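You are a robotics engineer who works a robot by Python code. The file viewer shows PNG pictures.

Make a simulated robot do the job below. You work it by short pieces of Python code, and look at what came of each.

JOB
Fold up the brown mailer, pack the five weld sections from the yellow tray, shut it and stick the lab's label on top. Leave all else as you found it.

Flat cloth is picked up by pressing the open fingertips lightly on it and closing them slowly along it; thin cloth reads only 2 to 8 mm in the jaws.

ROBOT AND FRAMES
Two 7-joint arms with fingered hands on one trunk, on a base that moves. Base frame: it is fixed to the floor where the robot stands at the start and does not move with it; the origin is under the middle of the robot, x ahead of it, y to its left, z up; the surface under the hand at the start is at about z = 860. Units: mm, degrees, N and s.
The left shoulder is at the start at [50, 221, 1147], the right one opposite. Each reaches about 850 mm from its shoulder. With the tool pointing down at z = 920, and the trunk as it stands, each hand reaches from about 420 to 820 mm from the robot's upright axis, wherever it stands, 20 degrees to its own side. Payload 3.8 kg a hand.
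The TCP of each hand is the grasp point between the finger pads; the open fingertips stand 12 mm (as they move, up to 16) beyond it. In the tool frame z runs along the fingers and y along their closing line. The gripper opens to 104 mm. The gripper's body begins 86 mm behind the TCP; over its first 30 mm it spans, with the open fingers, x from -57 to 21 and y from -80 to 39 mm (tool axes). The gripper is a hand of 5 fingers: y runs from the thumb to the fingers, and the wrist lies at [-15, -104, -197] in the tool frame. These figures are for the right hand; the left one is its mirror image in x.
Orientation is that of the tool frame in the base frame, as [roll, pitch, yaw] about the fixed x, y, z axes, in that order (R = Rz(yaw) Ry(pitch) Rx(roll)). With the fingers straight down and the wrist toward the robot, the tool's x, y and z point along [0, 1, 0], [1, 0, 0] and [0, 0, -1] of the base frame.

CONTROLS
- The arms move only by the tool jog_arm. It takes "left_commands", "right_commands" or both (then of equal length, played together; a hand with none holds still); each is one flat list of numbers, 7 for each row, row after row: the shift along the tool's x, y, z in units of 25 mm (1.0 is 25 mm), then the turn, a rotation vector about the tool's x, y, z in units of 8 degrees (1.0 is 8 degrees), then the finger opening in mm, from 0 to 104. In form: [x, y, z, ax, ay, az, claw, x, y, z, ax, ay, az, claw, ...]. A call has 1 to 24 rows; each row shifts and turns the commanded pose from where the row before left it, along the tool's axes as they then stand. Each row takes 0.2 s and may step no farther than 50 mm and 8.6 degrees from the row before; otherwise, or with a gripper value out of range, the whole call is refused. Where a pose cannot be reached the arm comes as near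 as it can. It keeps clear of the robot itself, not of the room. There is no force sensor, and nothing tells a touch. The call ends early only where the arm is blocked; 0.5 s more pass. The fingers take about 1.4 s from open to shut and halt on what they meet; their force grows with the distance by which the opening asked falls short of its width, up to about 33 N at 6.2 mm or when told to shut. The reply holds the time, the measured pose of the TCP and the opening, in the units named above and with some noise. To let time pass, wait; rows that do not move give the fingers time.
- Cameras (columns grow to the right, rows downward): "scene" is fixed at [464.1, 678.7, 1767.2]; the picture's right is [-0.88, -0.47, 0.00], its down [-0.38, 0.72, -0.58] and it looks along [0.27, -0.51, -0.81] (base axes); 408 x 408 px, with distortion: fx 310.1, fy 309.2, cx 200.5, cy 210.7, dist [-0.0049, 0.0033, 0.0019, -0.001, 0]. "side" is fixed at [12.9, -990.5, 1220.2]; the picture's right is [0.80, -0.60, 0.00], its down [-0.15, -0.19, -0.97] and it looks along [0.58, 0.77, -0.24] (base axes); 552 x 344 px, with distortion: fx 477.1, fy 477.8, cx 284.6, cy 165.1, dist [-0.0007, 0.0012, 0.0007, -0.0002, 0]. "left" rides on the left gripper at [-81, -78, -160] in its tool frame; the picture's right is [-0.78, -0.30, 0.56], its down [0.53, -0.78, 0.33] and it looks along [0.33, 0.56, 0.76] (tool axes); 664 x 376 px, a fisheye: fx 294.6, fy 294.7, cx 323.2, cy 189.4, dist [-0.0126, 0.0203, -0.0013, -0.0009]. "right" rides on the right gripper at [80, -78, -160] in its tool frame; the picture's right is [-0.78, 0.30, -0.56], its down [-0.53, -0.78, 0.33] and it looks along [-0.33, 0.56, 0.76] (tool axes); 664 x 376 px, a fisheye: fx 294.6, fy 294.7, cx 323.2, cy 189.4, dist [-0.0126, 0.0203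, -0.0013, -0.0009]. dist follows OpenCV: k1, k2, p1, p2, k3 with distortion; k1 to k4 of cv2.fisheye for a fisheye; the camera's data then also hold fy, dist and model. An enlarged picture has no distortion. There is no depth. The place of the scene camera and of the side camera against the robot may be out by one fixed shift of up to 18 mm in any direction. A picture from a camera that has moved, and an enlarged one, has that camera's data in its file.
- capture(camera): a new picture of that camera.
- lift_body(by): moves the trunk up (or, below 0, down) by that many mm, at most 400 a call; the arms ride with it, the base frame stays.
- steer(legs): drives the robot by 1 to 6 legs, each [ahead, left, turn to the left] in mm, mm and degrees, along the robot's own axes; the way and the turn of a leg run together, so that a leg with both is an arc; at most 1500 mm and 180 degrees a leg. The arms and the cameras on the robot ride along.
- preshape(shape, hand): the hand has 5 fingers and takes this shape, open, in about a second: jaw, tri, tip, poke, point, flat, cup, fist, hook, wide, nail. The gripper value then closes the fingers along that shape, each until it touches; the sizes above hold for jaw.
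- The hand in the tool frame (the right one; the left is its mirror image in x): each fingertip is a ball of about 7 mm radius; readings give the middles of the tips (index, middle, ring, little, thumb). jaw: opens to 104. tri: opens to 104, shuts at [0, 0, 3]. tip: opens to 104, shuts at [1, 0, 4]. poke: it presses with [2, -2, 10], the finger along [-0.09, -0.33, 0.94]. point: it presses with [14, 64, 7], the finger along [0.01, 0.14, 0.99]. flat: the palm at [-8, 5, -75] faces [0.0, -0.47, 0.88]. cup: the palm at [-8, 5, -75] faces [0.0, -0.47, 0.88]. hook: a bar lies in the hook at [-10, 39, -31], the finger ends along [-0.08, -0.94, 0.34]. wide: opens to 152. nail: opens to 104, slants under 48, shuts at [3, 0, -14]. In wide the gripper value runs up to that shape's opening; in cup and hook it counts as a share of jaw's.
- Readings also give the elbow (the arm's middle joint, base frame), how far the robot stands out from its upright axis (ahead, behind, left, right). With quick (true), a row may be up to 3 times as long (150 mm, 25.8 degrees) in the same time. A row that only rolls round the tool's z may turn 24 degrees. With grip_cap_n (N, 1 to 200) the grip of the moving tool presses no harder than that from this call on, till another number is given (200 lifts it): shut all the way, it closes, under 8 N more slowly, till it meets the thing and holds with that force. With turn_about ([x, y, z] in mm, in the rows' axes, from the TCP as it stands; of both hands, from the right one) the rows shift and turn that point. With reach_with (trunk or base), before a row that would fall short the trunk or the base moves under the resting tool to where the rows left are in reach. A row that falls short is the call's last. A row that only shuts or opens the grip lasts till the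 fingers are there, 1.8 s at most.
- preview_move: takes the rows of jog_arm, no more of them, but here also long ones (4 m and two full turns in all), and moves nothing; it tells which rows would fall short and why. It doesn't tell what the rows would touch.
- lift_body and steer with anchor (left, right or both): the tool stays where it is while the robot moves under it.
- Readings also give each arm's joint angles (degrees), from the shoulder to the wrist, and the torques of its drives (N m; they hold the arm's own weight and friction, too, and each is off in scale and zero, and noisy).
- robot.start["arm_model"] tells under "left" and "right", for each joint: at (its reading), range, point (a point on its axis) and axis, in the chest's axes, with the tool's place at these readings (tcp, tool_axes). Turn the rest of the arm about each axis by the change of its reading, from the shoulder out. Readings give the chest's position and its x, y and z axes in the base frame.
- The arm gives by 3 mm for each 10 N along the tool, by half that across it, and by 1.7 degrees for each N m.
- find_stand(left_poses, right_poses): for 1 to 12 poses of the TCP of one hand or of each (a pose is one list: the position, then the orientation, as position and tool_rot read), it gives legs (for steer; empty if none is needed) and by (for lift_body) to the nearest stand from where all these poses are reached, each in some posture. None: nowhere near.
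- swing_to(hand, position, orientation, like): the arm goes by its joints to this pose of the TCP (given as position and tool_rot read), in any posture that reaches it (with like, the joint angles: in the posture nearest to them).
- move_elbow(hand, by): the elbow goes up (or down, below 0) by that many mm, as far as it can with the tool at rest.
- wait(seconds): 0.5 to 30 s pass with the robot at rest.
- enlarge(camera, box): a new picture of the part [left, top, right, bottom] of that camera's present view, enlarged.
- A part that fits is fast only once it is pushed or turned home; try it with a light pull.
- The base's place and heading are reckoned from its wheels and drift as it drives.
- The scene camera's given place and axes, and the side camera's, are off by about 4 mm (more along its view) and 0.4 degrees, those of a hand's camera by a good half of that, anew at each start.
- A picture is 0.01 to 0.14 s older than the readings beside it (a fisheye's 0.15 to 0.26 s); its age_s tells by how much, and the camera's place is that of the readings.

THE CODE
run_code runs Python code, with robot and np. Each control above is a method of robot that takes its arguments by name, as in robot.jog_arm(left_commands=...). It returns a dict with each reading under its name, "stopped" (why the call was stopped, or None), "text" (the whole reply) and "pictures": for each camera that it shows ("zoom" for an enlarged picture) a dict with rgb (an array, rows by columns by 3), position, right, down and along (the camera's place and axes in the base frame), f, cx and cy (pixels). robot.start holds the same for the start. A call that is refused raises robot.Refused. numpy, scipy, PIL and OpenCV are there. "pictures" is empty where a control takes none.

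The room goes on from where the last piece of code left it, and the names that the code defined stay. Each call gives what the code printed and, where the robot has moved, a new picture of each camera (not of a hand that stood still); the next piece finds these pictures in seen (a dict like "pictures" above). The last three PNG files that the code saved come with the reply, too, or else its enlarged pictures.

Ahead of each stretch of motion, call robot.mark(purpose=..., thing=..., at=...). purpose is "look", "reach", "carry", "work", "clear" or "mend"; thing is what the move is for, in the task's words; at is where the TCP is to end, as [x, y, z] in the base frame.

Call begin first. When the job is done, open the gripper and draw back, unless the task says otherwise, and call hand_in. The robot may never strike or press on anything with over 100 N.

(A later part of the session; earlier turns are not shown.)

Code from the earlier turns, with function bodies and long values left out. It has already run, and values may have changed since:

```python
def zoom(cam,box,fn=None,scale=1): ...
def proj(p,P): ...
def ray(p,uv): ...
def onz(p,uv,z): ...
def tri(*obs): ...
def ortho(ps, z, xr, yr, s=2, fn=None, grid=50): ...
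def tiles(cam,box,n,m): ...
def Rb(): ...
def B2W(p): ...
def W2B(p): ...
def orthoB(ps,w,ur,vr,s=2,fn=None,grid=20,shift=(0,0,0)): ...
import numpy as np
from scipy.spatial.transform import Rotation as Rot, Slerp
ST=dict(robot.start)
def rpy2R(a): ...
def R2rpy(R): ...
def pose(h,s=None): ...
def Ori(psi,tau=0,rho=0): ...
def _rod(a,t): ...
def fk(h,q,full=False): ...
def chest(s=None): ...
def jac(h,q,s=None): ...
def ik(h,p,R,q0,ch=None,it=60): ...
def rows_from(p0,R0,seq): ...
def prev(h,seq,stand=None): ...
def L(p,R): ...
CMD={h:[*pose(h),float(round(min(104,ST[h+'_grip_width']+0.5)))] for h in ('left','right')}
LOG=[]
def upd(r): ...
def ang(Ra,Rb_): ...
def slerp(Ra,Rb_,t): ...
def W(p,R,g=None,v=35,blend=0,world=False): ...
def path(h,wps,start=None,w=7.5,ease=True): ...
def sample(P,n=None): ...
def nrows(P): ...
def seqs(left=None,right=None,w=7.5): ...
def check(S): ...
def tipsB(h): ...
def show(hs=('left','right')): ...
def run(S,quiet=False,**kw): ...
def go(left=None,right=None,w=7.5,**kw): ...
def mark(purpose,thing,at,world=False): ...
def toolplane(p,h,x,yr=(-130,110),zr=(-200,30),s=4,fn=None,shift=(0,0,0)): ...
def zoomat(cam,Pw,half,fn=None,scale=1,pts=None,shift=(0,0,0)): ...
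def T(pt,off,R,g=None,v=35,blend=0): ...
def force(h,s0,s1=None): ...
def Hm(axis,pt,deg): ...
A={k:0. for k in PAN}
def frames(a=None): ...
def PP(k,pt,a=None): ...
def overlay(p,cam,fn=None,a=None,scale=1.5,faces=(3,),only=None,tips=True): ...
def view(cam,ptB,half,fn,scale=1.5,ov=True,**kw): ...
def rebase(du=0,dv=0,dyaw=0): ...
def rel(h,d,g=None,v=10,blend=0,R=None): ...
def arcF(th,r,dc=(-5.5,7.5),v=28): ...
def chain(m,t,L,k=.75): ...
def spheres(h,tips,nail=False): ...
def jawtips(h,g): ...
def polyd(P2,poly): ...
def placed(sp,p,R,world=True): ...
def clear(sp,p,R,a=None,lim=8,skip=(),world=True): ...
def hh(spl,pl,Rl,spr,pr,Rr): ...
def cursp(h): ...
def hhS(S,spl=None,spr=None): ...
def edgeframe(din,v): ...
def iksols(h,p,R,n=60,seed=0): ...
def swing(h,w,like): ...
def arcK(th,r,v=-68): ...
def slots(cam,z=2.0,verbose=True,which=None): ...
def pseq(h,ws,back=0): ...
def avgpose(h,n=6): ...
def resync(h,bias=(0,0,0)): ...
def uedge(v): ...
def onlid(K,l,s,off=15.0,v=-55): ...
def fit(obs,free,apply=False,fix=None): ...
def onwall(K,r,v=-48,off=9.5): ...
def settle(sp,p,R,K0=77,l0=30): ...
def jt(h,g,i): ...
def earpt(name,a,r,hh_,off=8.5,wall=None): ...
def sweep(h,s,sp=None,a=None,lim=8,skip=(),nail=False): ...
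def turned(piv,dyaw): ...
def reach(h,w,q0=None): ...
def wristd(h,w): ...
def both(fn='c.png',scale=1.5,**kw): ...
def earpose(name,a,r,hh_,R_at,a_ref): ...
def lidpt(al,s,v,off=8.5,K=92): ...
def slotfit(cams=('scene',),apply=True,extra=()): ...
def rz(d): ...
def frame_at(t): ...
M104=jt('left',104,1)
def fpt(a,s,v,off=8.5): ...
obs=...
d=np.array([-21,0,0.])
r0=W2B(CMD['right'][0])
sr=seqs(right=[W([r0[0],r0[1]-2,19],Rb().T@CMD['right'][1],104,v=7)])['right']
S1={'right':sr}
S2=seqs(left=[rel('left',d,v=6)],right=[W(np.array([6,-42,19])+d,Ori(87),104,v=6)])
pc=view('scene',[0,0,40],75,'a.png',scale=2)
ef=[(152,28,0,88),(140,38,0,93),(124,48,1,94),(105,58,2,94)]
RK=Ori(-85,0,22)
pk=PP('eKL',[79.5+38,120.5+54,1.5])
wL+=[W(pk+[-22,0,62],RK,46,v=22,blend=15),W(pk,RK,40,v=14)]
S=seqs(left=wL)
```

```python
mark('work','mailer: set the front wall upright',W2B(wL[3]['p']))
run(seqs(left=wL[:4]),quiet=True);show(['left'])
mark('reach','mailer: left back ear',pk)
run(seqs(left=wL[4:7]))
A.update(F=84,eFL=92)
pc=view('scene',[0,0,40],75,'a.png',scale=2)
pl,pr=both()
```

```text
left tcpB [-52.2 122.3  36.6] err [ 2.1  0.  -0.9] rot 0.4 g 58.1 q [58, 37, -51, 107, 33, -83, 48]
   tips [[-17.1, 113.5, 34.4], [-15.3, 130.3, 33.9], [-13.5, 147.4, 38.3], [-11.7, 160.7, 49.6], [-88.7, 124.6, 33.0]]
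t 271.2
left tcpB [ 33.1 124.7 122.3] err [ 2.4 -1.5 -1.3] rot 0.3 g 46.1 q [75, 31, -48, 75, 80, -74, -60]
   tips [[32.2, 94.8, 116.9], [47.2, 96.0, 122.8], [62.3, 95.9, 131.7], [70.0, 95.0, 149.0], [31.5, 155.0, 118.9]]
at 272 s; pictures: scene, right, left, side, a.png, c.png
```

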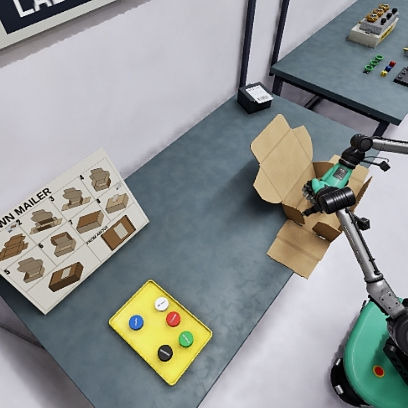

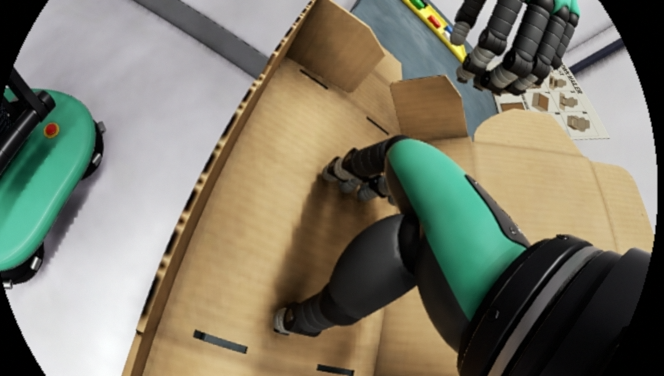

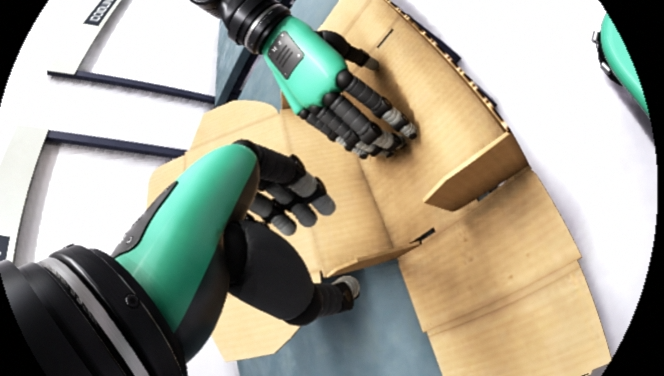

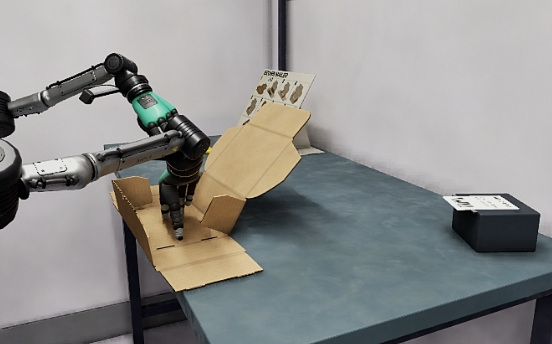

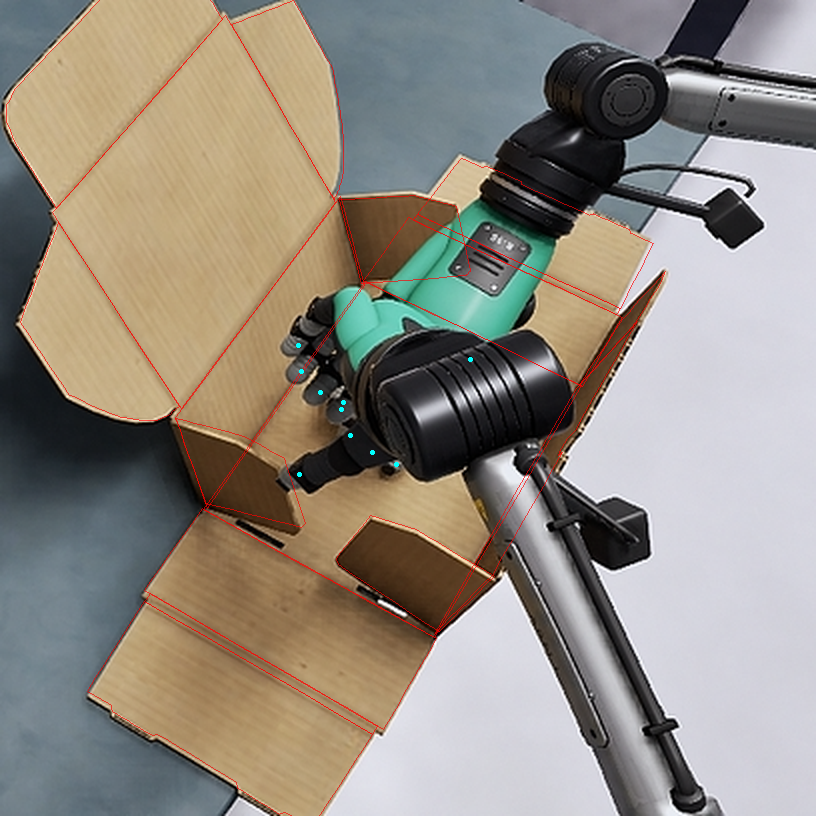

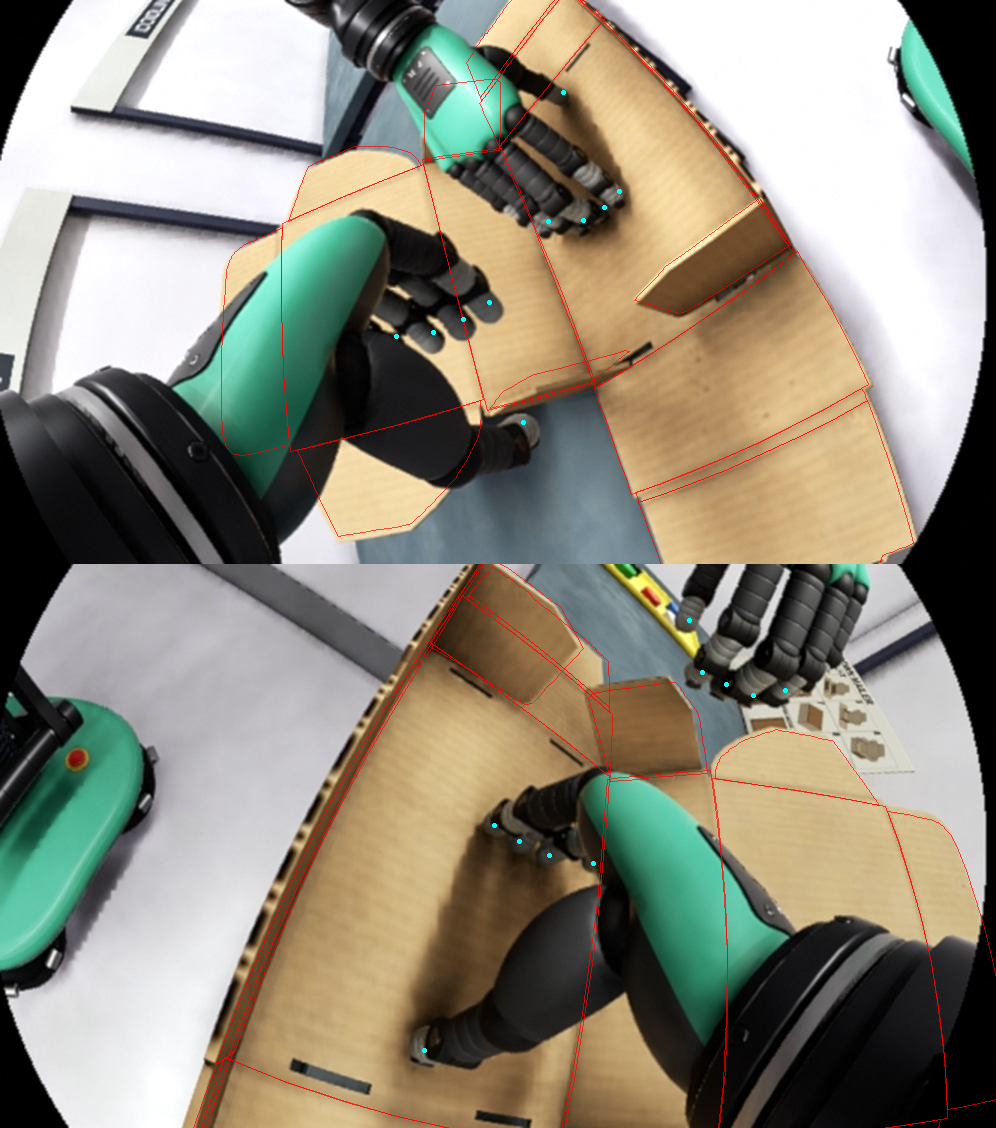

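```python
A.update(F=83,eFL=92,eKL=81)
def kp(K,e): return PP('eKL',[79.5+40,120.5+52,1.5],{'K':K,'eKL':e})
Ra=Ori(-83,0,8);Rc_=Ori(-88,0,14)
w1=[W(kp(59,81),Ra,36,v=16)]
S=seqs(left=w1);print(sweep('left',S['left']),hhS(S),wristd('left',w1[0]));check(S)
w2=[W(kp(75,85),slerp(Ra,Rc_,.5),0,v=8,blend=8),W(kp(93,89),Rc_,0,v=8)]
print(clear(spheres('left',jawtips('left',4)),w2[-1]['p'],w2[-1]['R'],a={'K':93,'eKL':89},skip=('eKL',),lim=12),clear(cursp('right'),*pose('right'),a={'K':93},skip=('base',),lim=12))
run(S,quiet=True)
go(left=[W(kp(59,81),Ra,0)],grip_cap_n=14)
mark('work','mailer: set the back wall upright by its ear',kp(93,89))
go(left=w2)
upd(robot.wait(seconds=10))
A.update(K=93,eKL=89)
ps=view('side',[0,0,60],130,'b.png',scale=2)
slots('right');slotfit(('scene','side'),apply=False)
```

```text
{} (74.2, 'idx2', 'lit2', 5) 595
left 6 rows: every row is in reach
{'K:lit2': 5.6, 'K:lit3': 4.2, 'lid:lit2': 6.1, 'lid:lit3': 6.1, 'dL:lit2': 11.0, 'dL:lit3': 11.0} {'z0:th3': 1.0}
t 278.1
left tcpB [ 56.8 126.2  61.8] err [ 0.7 -2.4 -0.4] rot 0.5 g 8.4 q [80, 18, -49, 44, 84, -79, -70]
   tips [[52.3, 118.7, 57.9], [69.2, 117.8, 60.5], [86.0, 117.3, 65.0], [98.9, 118.6, 79.7], [56.1, 131.6, 60.2]]
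t 279.9
left tcpB [ 27.9 120.4  41.4] err [ 2.5 -1.   2.7] rot 0.5 g 6.7 q [71, 27, -50, 64, 84, -73, -68]
   tips [[24.0, 111.8, 37.2], [39.7, 112.1, 41.5], [56.0, 112.4, 47.6], [64.9, 110.7, 64.5], [28.1, 124.9, 40.5]]
right {(-42, 116.9): (np.float64(-4.2), np.float64(-1.0)), (-42, -116.9): (np.float64(-0.4), np.float64(-0.3))}
scene {(-42, -116.9): (np.float64(1.9), np.float64(-1.4))}
side {(42, -116.9): (np.float64(6.5), np.float64(-8.6)), (-42, -116.9): (np.float64(2.8), np.float64(-0.5))}
slotfit [13.8 -5.1] -4.96 res 3.0
at 291 s; pictures: scene, left, side, b.png
```

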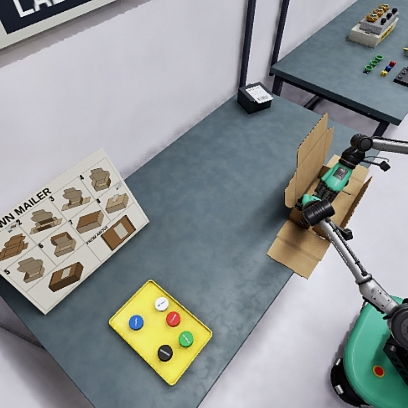

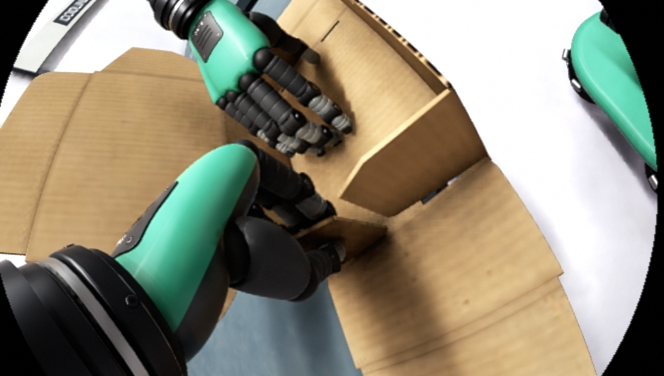

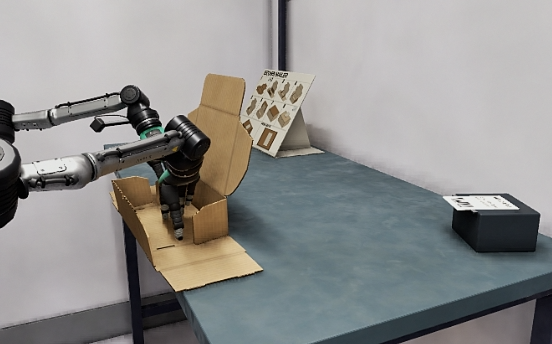

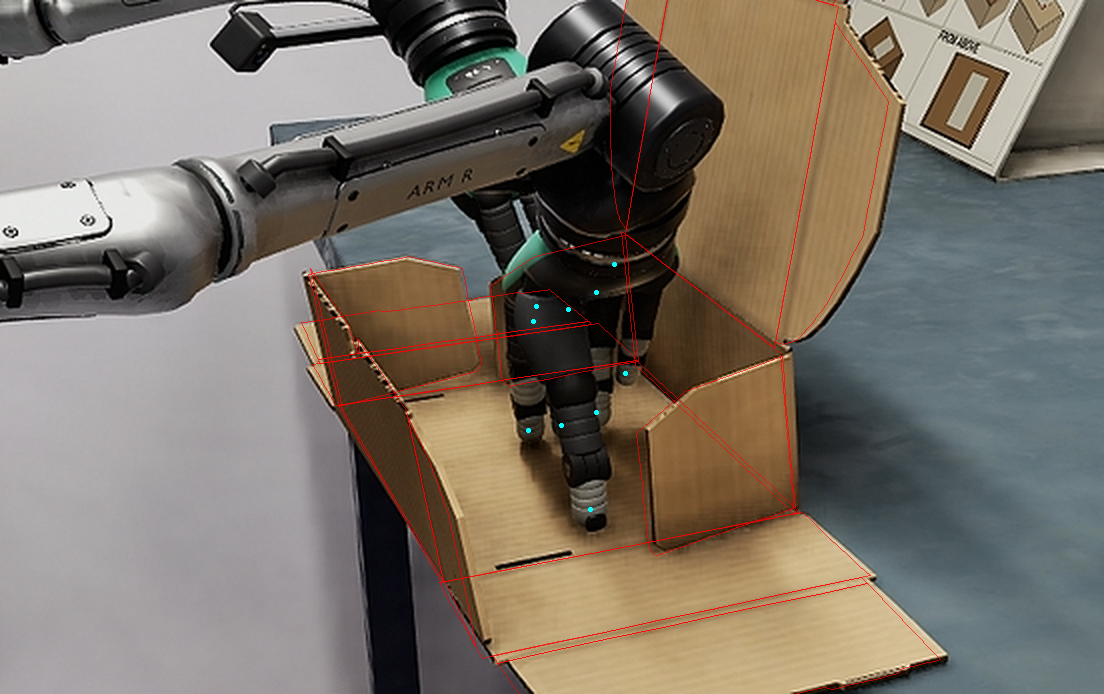

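```python
A.update(K=78,eKL=86,F=83)
def flapw(side,o,t,i,R,g,uc,s,h=None,v=14,blend=8,gap=0,fing=1):
    "waypoint with the fingers touching the inner wall's outer face"
    h=h or('left' if side=='L' else 'right');sg=1 if side=='L' else -1;a={'o'+side:o,'t'+side:t,'i'+side:i}
    F=frames(a)['i'+side];n=F[:3,2];tip=(F@np.array([uc,sg*(208+s),-7,1]))[:3];sp=spheres(h,jawtips(h,g));off=jt(h,g,fing)
    for it in range(6):
        w=T(tip,off,R,g,v,blend);c=clear(sp,w['p'],w['R'],a=a,lim=30)
        m=min([x for k,x in c.items() if k.startswith('i'+side+':') and not k.split(':')[1].startswith(('th','wrist','cam'))]+[30])
        if abs(m-gap)<.15: break
        tip=tip+n*(m-gap)
    w['a']=a;w['tip']=tip;return w
def flapR(side,o,chi,inc):
    "tool orientation in the flap's frame: chi 0 = fingers along +u, 90 = toward the hinge; inc>0 points into the card"
    sg=1 if side=='L' else -1
    return Rot.from_euler('x',sg*o,degrees=True).as_matrix()@Ori(-sg*chi,90+inc)
def report(h,ws,other=True):
    oh='right' if h=='left' else 'left'
    for w in ws:
        sp=spheres(h,jawtips(h,w['g']));c=clear(sp,w['p'],w['R'],a=w.get('a'),lim=5)
        X=placed(sp,w['p'],w['R']);tb=[(X[i,2]-sp[0][i,3]) for i in range(len(X)) if X[i,0]+sp[0][i,3]>uedge(X[i,1])]
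        print([round(x) for x in w.get('a',{}).values()],W2B(w['p']).round(),{k:v for k,v in c.items() if not k.startswith('z0')},'table',round(min(tb+[99])),'wd',wristd(h,w),hh(sp,w['p'],w['R'],cursp(oh),*pose(oh))[0] if other else '')
P1=[flapw('L',0,0,0,flapR('L',0,0,-26),104,-60,56,gap=5),
    flapw('L',10,0,0,flapR('L',10,3,-22),104,-58,56),
    flapw('L',25,0,0,flapR('L',25,15,-12),104,-52,56),
    flapw('L',45,0,0,flapR('L',45,38,0),104,-40,56),
    flapw('L',68,0,0,flapR('L',68,60,12),100,-25,56),
    flapw('L',90,0,0,flapR('L',90,76,22),88,-10,56)]
P2=[flapw('L',90,18,0,Ori(-90,28,12),78,-6,58),flapw('L',90,40,0,Ori(-90,28,10),68,-3,58),flapw('L',90,60,5,Ori(-90,26,8),60,0,55),flapw('L',90,80,10,Ori(-90,22,6),55,0,52)]
report('left',P1+P2)
print(pseq('left',[W([10,130,110],Rc_,50),T([-100,262,40],M104,Ori(-10,50),104)]+P1+P2))
```

```text
[0, 0, 0] [-89. 253. -66.] {'iL:ring3': 5.0} table 99 wd 443 219.7
[10, 0, 0] [-84. 264. -39.] {'iL:idx2': 3.1, 'iL:idx3': 2.1, 'iL:mid2': 2.2, 'iL:mid3': 1.7, 'iL:ring2': 3.6, 'iL:ring3': 0.0} table 99 wd 437 218.2
[25, 0, 0] [-70. 273.  -3.] {'iL:idx3': 1.6, 'iL:mid2': 4.2, 'iL:mid3': 1.8, 'iL:ring2': 3.7, 'iL:ring3': -0.0} table 99 wd 449 213.9
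[45, 0, 0] [-50. 267.  48.] {'iL:idx3': 1.0, 'iL:mid3': 1.0, 'iL:ring3': -0.0} table 87 wd 474 203.7
[68, 0, 0] [-31. 232.  96.] {'iL:idx3': 0.2, 'iL:mid3': 0.0, 'iL:ring3': -0.1} table 56 wd 508 179.1
[90, 0, 0] [-17. 181. 124.] {'iL:idx3': 0.3, 'iL:mid3': -0.0, 'iL:ring3': 0.6} table 96 wd 540 135.2
[90, 18, 0] [-13. 155. 123.] {'iL:idx3': 0.0, 'iL:mid3': 0.6, 'iL:ring3': 3.8} table 92 wd 551 116.6
[90, 40, 0] [-11. 128. 117.] {'iL:idx3': 0.0, 'iL:mid3': 1.3} table 88 wd 553 92.2
[90, 60, 5] [ -9. 107. 101.] {'iL:idx3': 0.0, 'iL:mid3': 1.6} table 75 wd 557 69.6
[90, 80, 10] [-10.  99.  80.] {'eFL:th3': 4.3, 'oL:th3': -2.2, 'tL:th3': 4.9, 'iL:idx3': 0.0, 'iL:mid3': 1.3} table 57 wd 559 55.8
every row is in reach
at 293 s; pictures: scene, side
```

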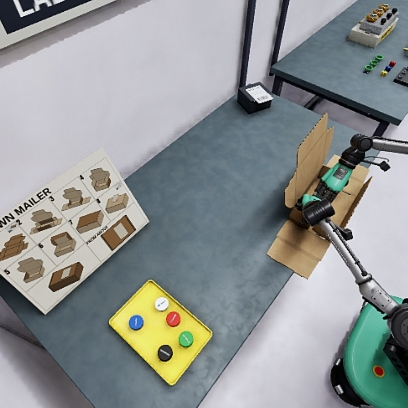

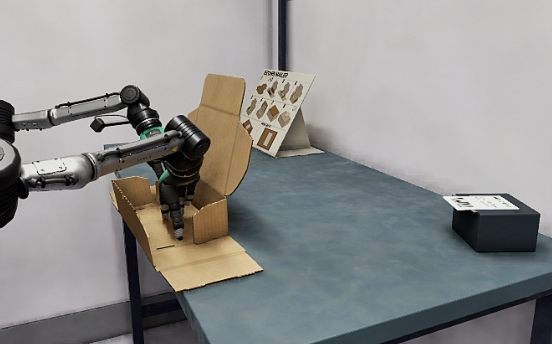

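```python
p0=W2B(CMD['left'][0])
wL=[W(p0+[2,0,6],Rc_,38,v=6,blend=3),W(p0+[-8,4,75],Rc_,48,v=22,blend=25),T([-45,205,115],M104,Ori(-45,22),85,v=32,blend=35),T([-98,262,48],M104,Ori(-6,54),104,v=30,blend=20),T([-97,264,-16],M104,Ori(0,64),104,v=22,blend=12),P1[0]]
S=seqs(left=wL);print(len(S['left']),hhS(S));check(S)
def sweep2(h,s,a=None,lim=8,skip=()):
    out={k:v for k,v in sweep(h,s,a=a,lim=lim,skip=skip).items() if not k.startswith('z0')};tb=(99,0)
    for j,(p,R,g) in enumerate(s):
        sp=spheres(h,jawtips(h,g));X=placed(sp,p,R);r=sp[0][:,3]
        du=np.maximum(0,np.array([uedge(x) for x in X[:,1]])-X[:,0]);dz=np.maximum(0,np.maximum(X[:,2],-45-X[:,2]))
        d=np.hypot(du,dz)-r;i=np.argmin(d)
        if d[i]<tb[0]: tb=(round(float(d[i]),1),j,sp[1][i])
    out['table']=tb;return out
print(sweep2('left',S['left'][3:]))
```

```text
25 (77.3, 'mid2', 'lit2', 0)
left 25 rows: every row is in reach
{'iL:idx3': (6.8, 21), 'iL:mid3': (6.5, 21), 'iL:ring3': (5.0, 21), 'iL:idx2': (7.4, 21), 'iL:mid2': (6.9, 21), 'table': (18.5, 21, 'mid3')}
at 295 s; pictures: scene, side
```

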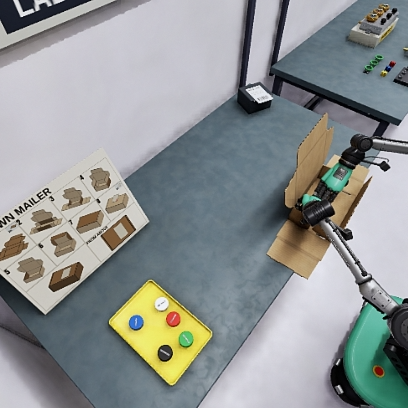

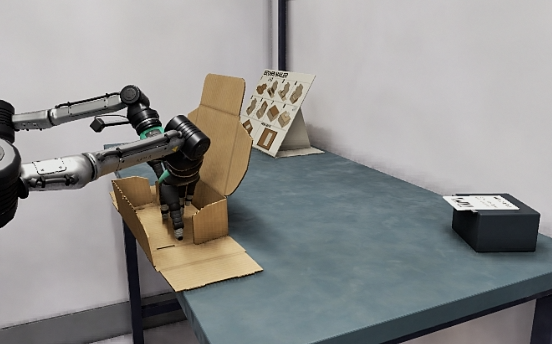

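```python
mark('reach','mailer: left side flap',W2B(wL[-1]['p']))
run(S)
ps=view('side',[0,0,60],130,'b.png',scale=2)
pc=view('scene',[0,60,40],75,'a.png',scale=2)
slots('right');slots('scene')
```

```text
t 301.7
left tcpB [-88.3 253.5 -67.4] err [ 1.2  0.5 -0.9] rot 0.2 g 97.4 q [-11, 5, 2, 101, 4, 19, 1]
   tips [[-59.7, 248.1, -16.7], [-58.9, 264.6, -16.7], [-61.9, 281.6, -15.0], [-80.5, 297.7, -8.0], [-112.8, 253.3, -120.9]]
right {(42, 116.9): (np.float64(-5.3), np.float64(-0.2)), (-42, 116.9): (np.float64(-4.5), np.float64(-1.2)), (-42, -116.9): (np.float64(-0.4), np.float64(-0.4))}
scene {(-42, -116.9): (np.float64(1.8), np.float64(-1.4))}
at 303 s; pictures: scene, left, side, b.png, a.png
```

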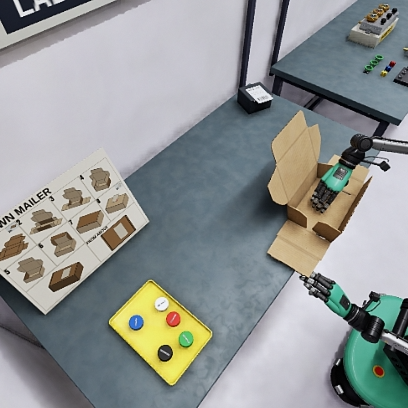

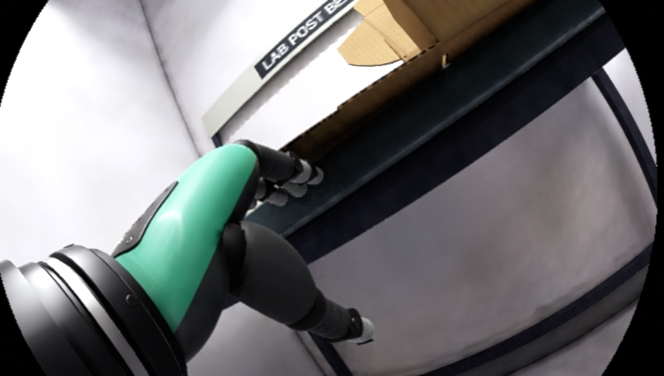

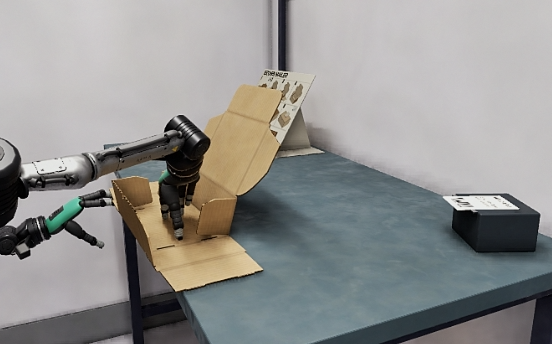

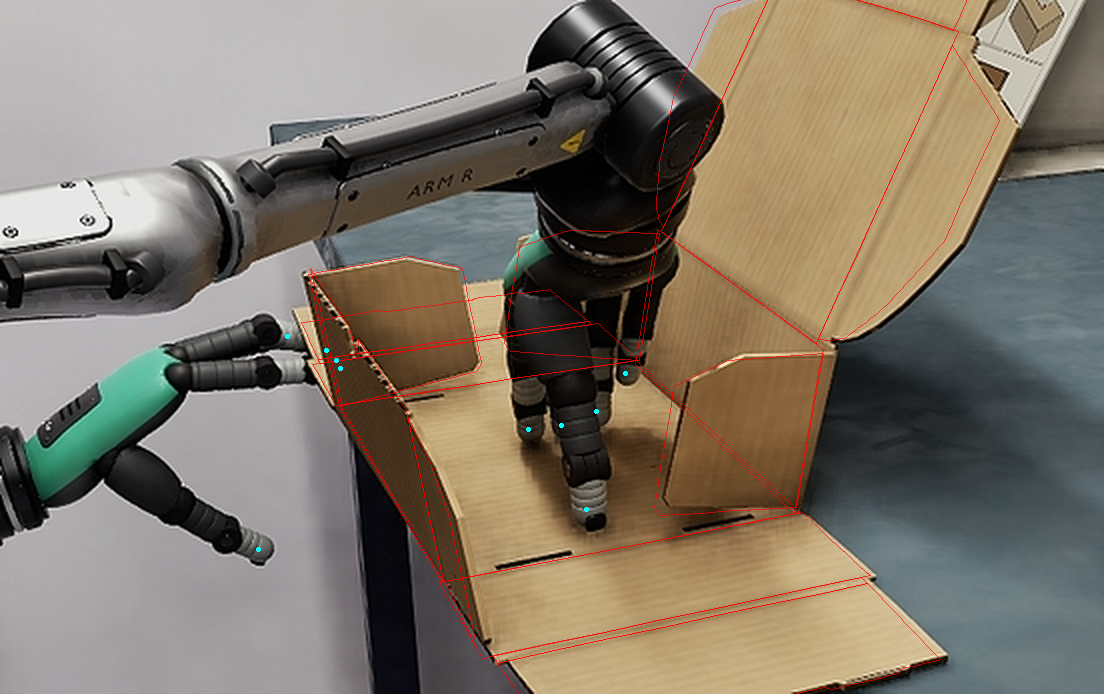

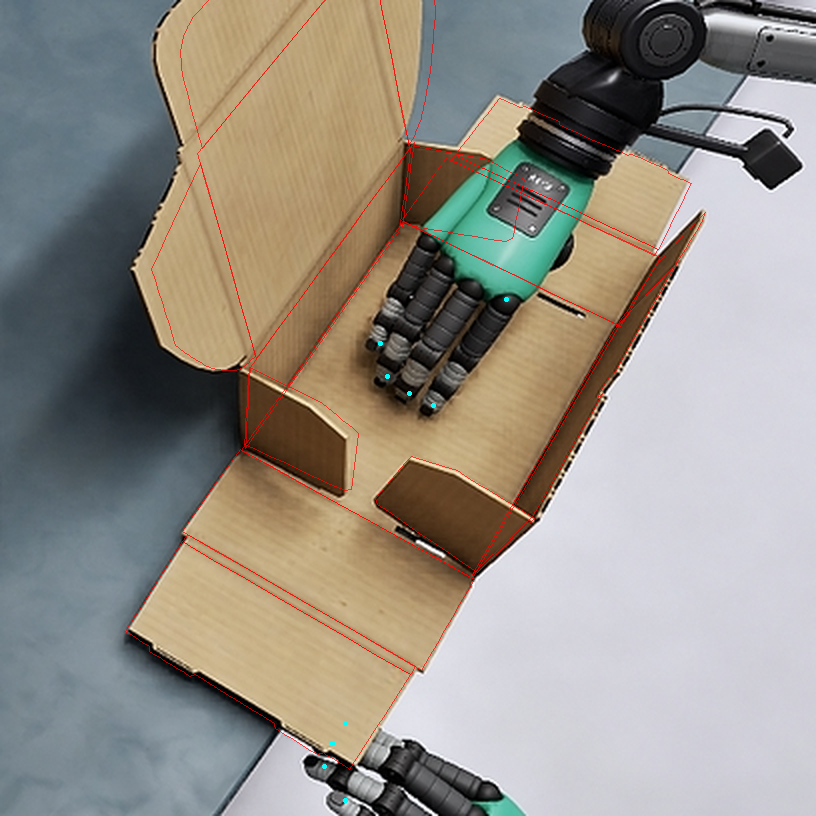

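```python
A.update(K=76,eKL=82)
def extra(r):
    keys=('t:','left_','right_','trunk','robot x','stands out','chest','left joints','right joints')
    L=[l for l in r['text'].split('\n') if l.strip() and not l.startswith(keys)]
    if L: print('TEXT:',L)
S=seqs(left=P1[1:]);print(len(S['left']),sweep2('left',S['left'],skip=('oL','tL','iL')));check(S)
mark('work','mailer: raise the left side wall',W2B(P1[-1]['p']))
r=run(S);extra(r);show(['right'])
A.update(oL=90)
ps=view('side',[0,0,60],130,'b.png',scale=2)
pc=view('scene',[0,60,40],75,'a.png',scale=2)
pl,pr=both()
slots('right');slots('side')
```

```text
19 {'table': (9.5, 9, 'th3')}
left 19 rows: every row is in reach
t 309.6
left tcpB [-15.5 180.2 123.6] err [ 1.5 -0.8 -0.5] rot 0.3 g 91.3 q [78, 48, -61, 70, -53, 72, 96]
   tips [[-24.4, 134.6, 134.5], [-8.5, 131.5, 141.1], [6.3, 131.2, 147.9], [18.4, 138.0, 166.8], [-9.7, 226.3, 102.8]]
right tcpB [ -4.3 -37.7  13. ] err [0.6 3.5 7.5] rot 1.6 g 93.2 q [78, 19, -65, 54, 97, -72, -62]
   tips [[-5.8, 20.9, 10.5], [10.7, 21.3, 9.8], [28.4, 20.4, 14.3], [42.3, 15.4, 33.9], [-9.0, -92.9, 10.2]]
right {(42, 116.9): (np.float64(-5.6), np.float64(-0.7)), (-42, 116.9): (np.float64(-3.9), np.float64(-1.8)), (-42, -116.9): (np.float64(-0.2), np.float64(-0.5))}
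side {(42, -116.9): (np.float64(1.7), np.float64(1.0)), (-42, -116.9): (np.float64(2.9), np.float64(-0.5))}
at 312 s; pictures: scene, left, side, b.png, a.png, c.png
```

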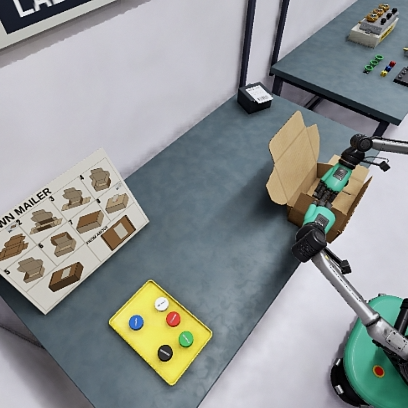

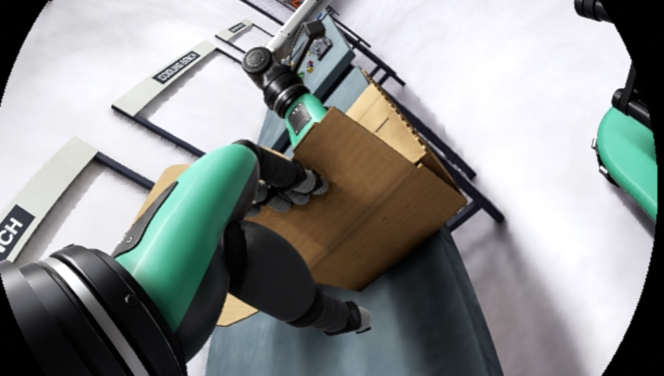

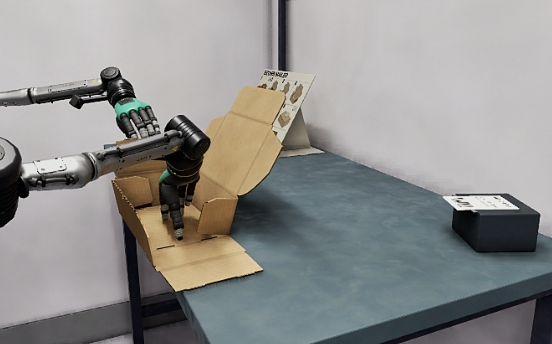

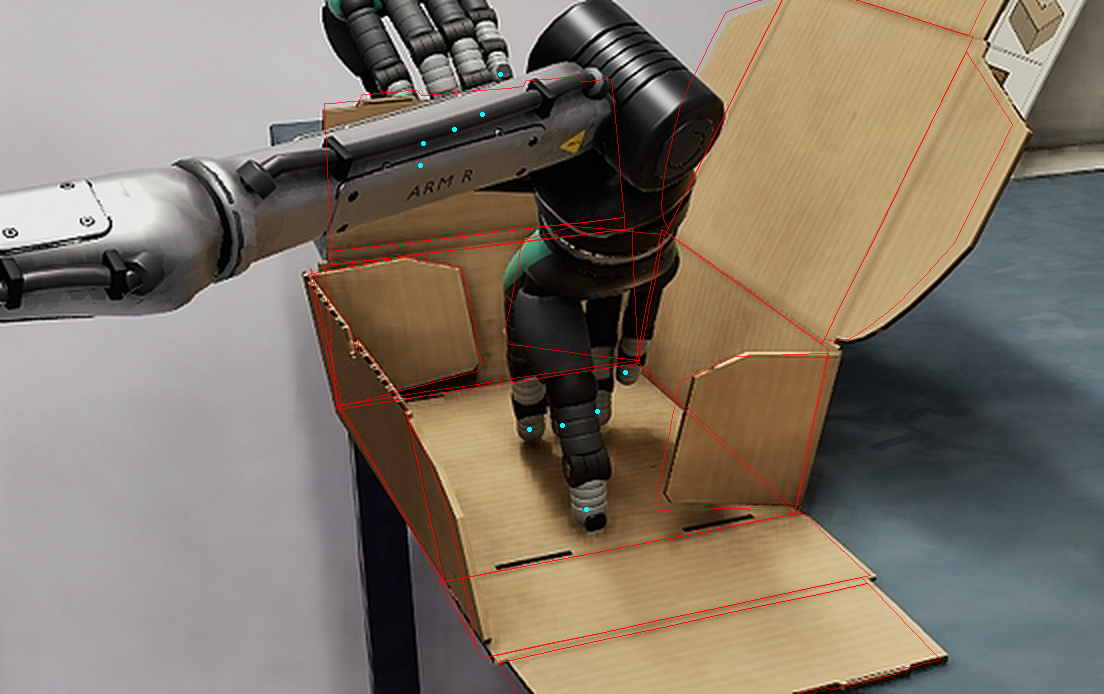

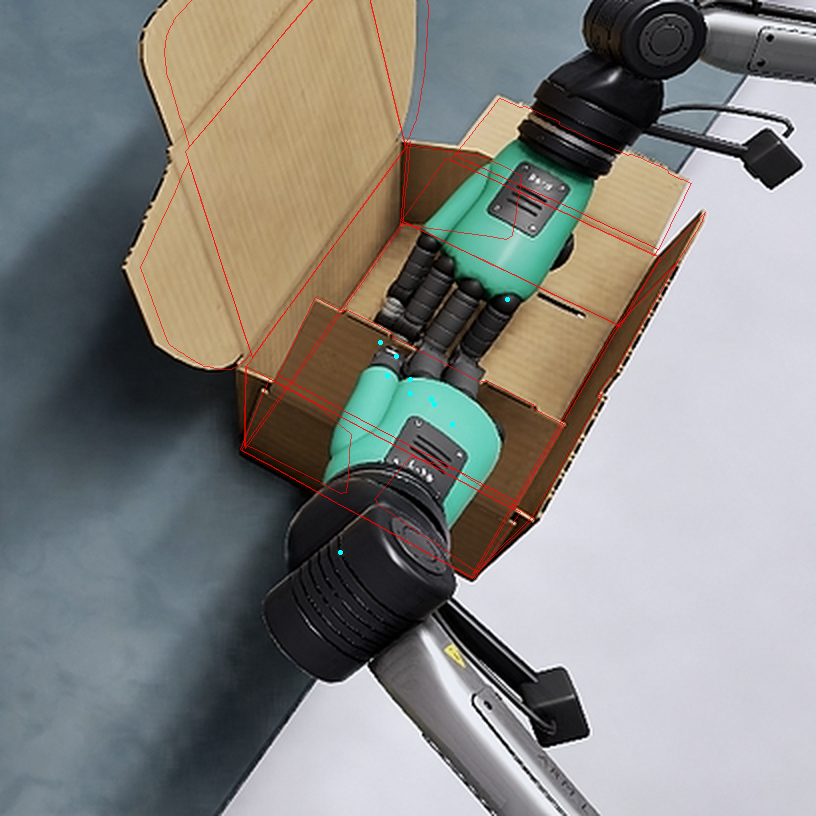

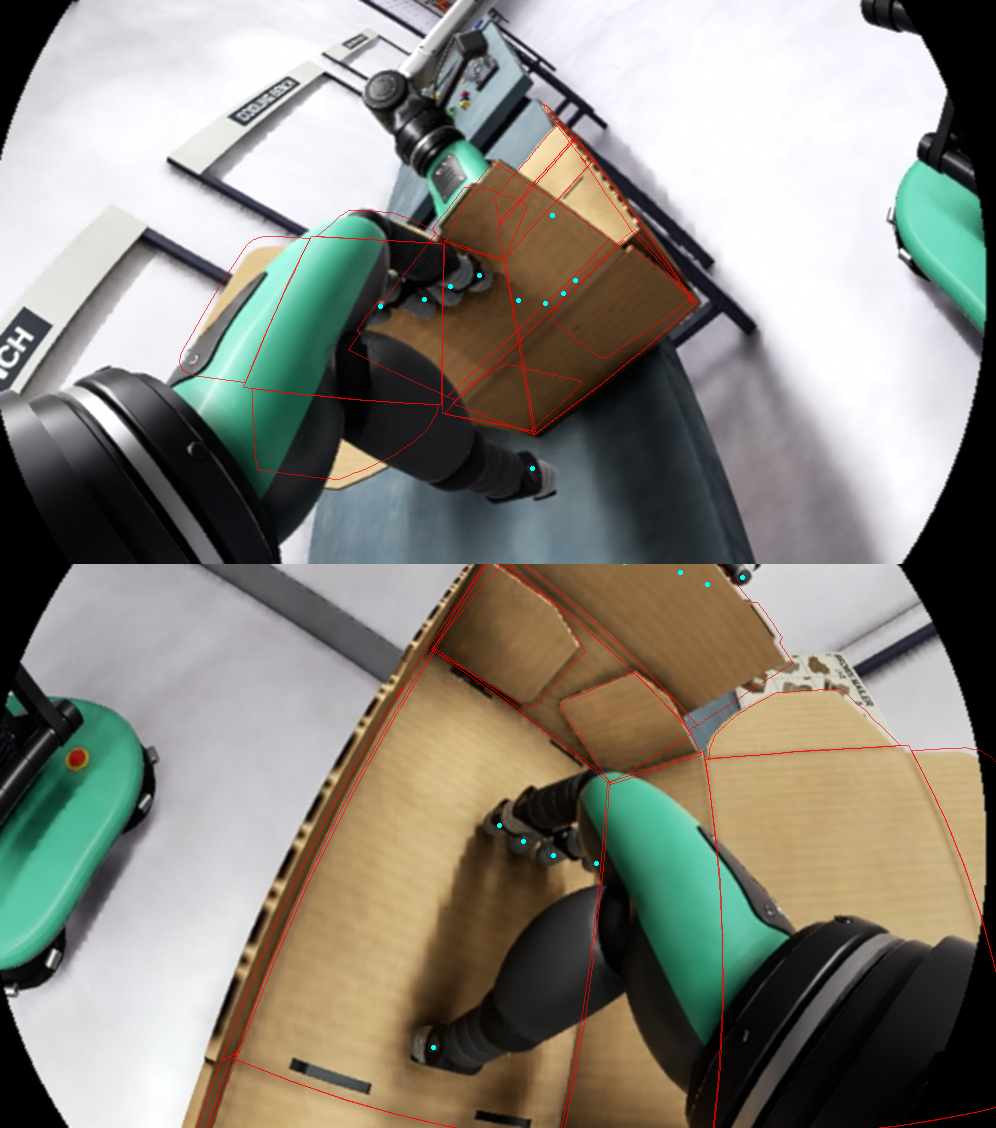

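```python
A.update(K=74,eKL=88)
mark('work','mailer: roll the left inner wall over the ears',W2B(P2[-1]['p']))
r=go(left=[{**w,'v':10} for w in P2[:2]]);extra(r);show(['right'])
A.update(oL=90,tL=40)
pc=view('scene',[0,60,40],75,'a.png',scale=2)
pl,pr=both()
slots('right');slots('side')
```

```text
t 314.3
left tcpB [-10.1 127.6 116.5] err [ 1.  -0.1 -1. ] rot 0.2 g 65.1 q [77, 40, -61, 65, -50, 70, 96]
   tips [[-18.3, 91.6, 130.5], [-1.9, 89.4, 133.3], [13.2, 90.8, 140.6], [26.1, 94.4, 155.0], [-5.9, 162.9, 94.6]]
right tcpB [ -4.2 -37.4  13. ] err [0.7 3.8 7.5] rot 1.7 g 92.3 q [78, 19, -65, 54, 97, -72, -62]
   tips [[-5.7, 21.2, 10.5], [10.8, 21.6, 9.8], [28.4, 20.7, 14.3], [42.3, 15.7, 34.0], [-8.9, -92.5, 10.2]]
right {(42, 116.9): (np.float64(-4.1), np.float64(0.4)), (-42, -116.9): (np.float64(1.6), np.float64(-0.1))}
side {(42, -116.9): (np.float64(1.7), np.float64(1.0)), (-42, -116.9): (np.float64(2.8), np.float64(-0.6))}
at 316 s; pictures: scene, left, side, a.png, c.png
```

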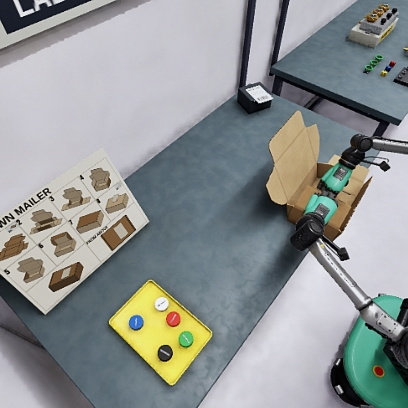

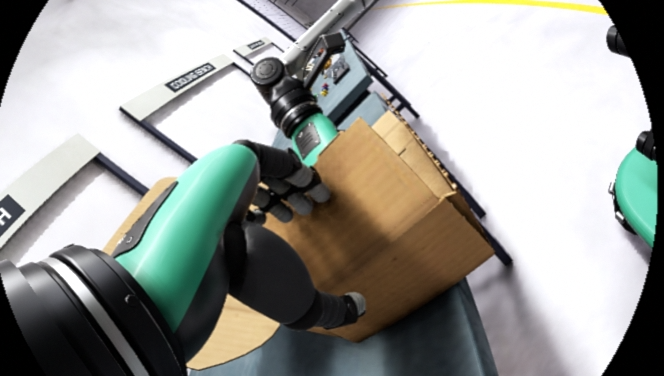

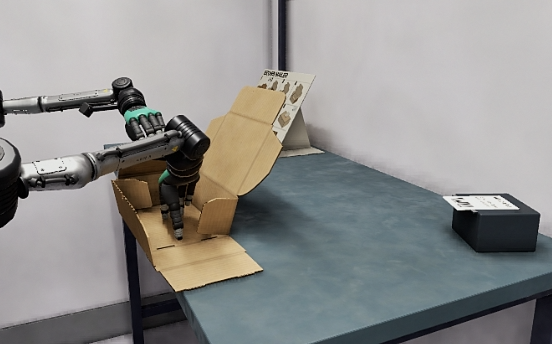

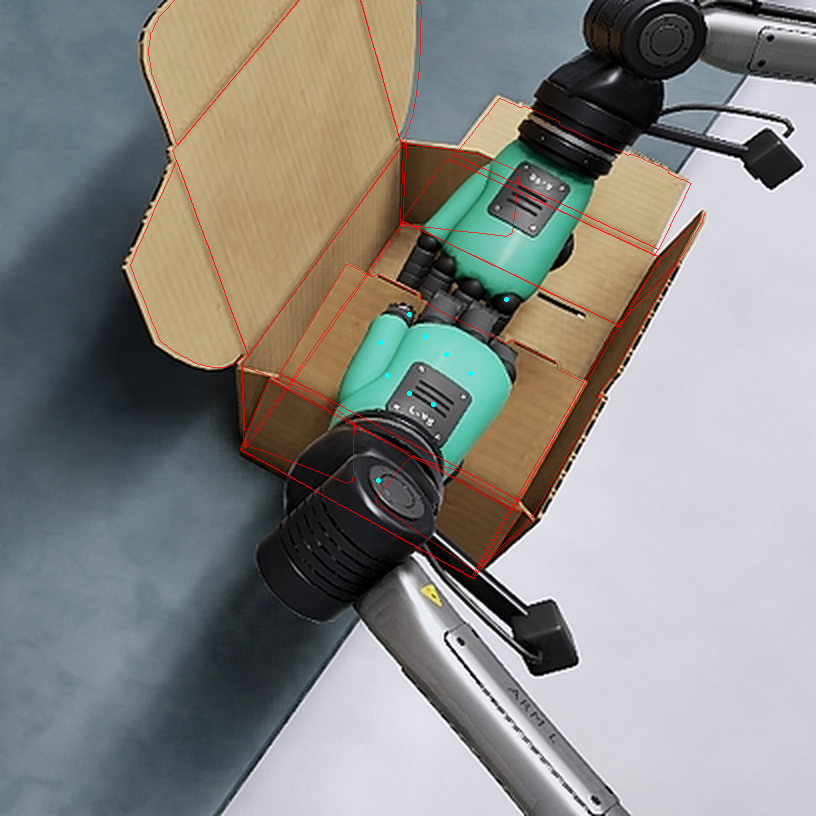

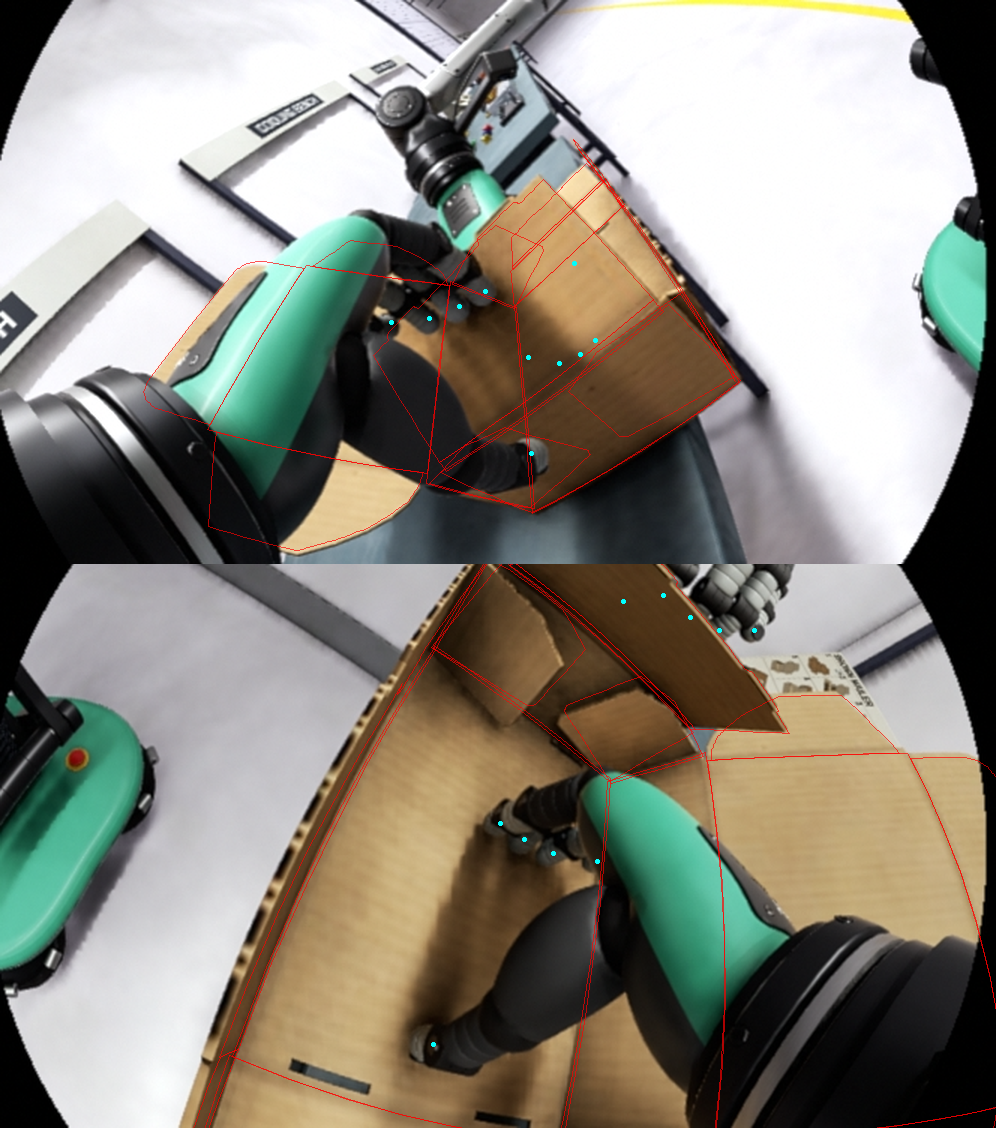

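```python
def flapw2(side,t,i,R,g,uc,thgap=0.5,o=90,**kw):
    h='left' if side=='L' else 'right';s=50
    for it in range(8):
        w=flapw(side,o,t,i,R,g,uc,s,**kw);c=clear(spheres(h,jawtips(h,g)),w['p'],w['R'],a=w['a'],lim=40)
        m=min([x for k,x in c.items() if k.startswith('o'+side+':th')]+[40])
        if abs(m-thgap)<.2: break
        s+=(m-thgap)/max(.4,np.cos(np.radians(t+i-90)))
    w['s']=s;return w
P2b=[flapw('L',90,58,6,Ori(-90,27,8),55,0,54,v=10),flapw2('L',75,15,Ori(-90,22,6),55,0,v=10,thgap=1.5)]
P3=[flapw2('L',85,20,Ori(-90,14,5),55,0,v=8),flapw2('L',88,32,Ori(-90,6,4),55,0,v=8),flapw2('L',88,44,Ori(-90,0,3),55,0,v=8)]
print([round(w.get('s',0)) for w in P2b+P3],[w['tip'].round() for w in P2b+P3])
report('left',P2b+P3)
print([clear(cursp('right'),*pose('right'),a=w['a'],lim=25,skip=('base','K','lid','eKR','eFR','F','oR','dR')) for w in P2b+P3])
check(seqs(left=P2b+P3))
```

```text
[0, 48, 51, 56, 64] [array([  0.,  74., 115.]), array([ 0., 69., 90.]), array([ 0., 65., 75.]), array([ 0., 64., 59.]), array([ 0., 63., 43.])]
[90, 58, 6] [ -9. 106. 102.] {'iL:idx3': -0.0, 'iL:mid3': 1.6} table 76 wd 558 71.4
[90, 75, 15] [-10. 102.  80.] {'oL:th3': 1.5, 'iL:idx3': 0.0, 'iL:mid3': 1.3} table 57 wd 559 59.4
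[90, 85, 20] [-11.  99.  70.] {'oL:th3': 0.5, 'iL:idx3': 0.0, 'iL:mid3': 1.0} table 52 wd 557 50.3
[90, 88, 32] [-11.  98.  58.] {'oL:th2': 3.5, 'oL:th3': 0.5, 'iL:idx3': -0.0, 'iL:mid3': 0.6} table 45 wd 557 43.3
[90, 88, 44] [-11.  98.  46.] {'oL:th2': 1.2, 'oL:th3': 0.5, 'tL:th2': 2.5, 'iL:idx3': 0.0, 'iL:mid3': 0.3, 'iL:ring3': 4.6} table 35 wd 561 35.4
[{'z0:th3': 2.7}, {'z0:th3': 2.7}, {'iL:lit2': 24.5, 'iL:lit3': 24.4, 'z0:th3': 2.7}, {'z0:th3': 2.7}, {'z0:th3': 2.7}]
left 11 rows: every row is in reach
at 318 s; pictures: scene, side
```

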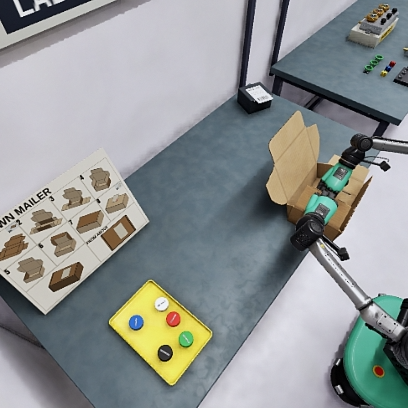

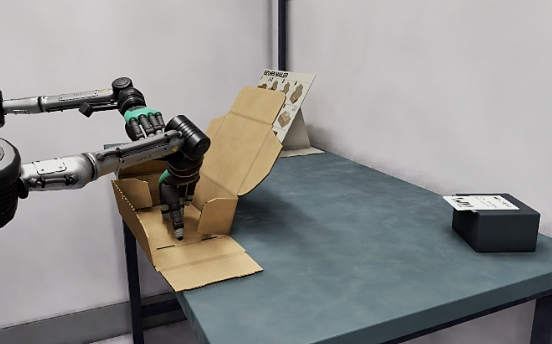

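```python
r=go(left=P2b+P3[:1]);extra(r);show(['right'])
A.update(P3[0]['a'])
pc=view('scene',[0,60,40],75,'a.png',scale=2)
pl,pr=both()
p=view('right',[0,110,50],130,'b.png',scale=1.5,ov=False)
slots('right');slots('side')
```

```text
t 322.5
left tcpB [-9.2 98.9 83.9] err [ 1.4 -0.5 13.9] rot 2.1 g 56.8 q [82, 35, -69, 64, -60, 68, 107]
   tips [[-14.3, 62.3, 89.2], [1.8, 67.3, 92.7], [17.7, 66.3, 96.6], [31.0, 67.4, 109.8], [-8.5, 131.3, 70.7]]
right tcpB [ -6.  -38.5  13.6] err [-1.1  2.7  8.1] rot 1.5 g 100.0 q [78, 19, -65, 53, 97, -72, -61]
   tips [[-7.1, 20.1, 10.9], [11.2, 18.9, 11.2], [27.1, 19.4, 14.7], [41.0, 14.3, 34.3], [-10.9, -98.4, 11.9]]
right {(-42, -116.9): (np.float64(-0.5), np.float64(-0.4))}
side {(42, -116.9): (np.float64(1.6), np.float64(0.9)), (-42, -116.9): (np.float64(2.8), np.float64(-0.8))}
at 322 s; pictures: scene, right, left, side, a.png, c.png, b.png
```

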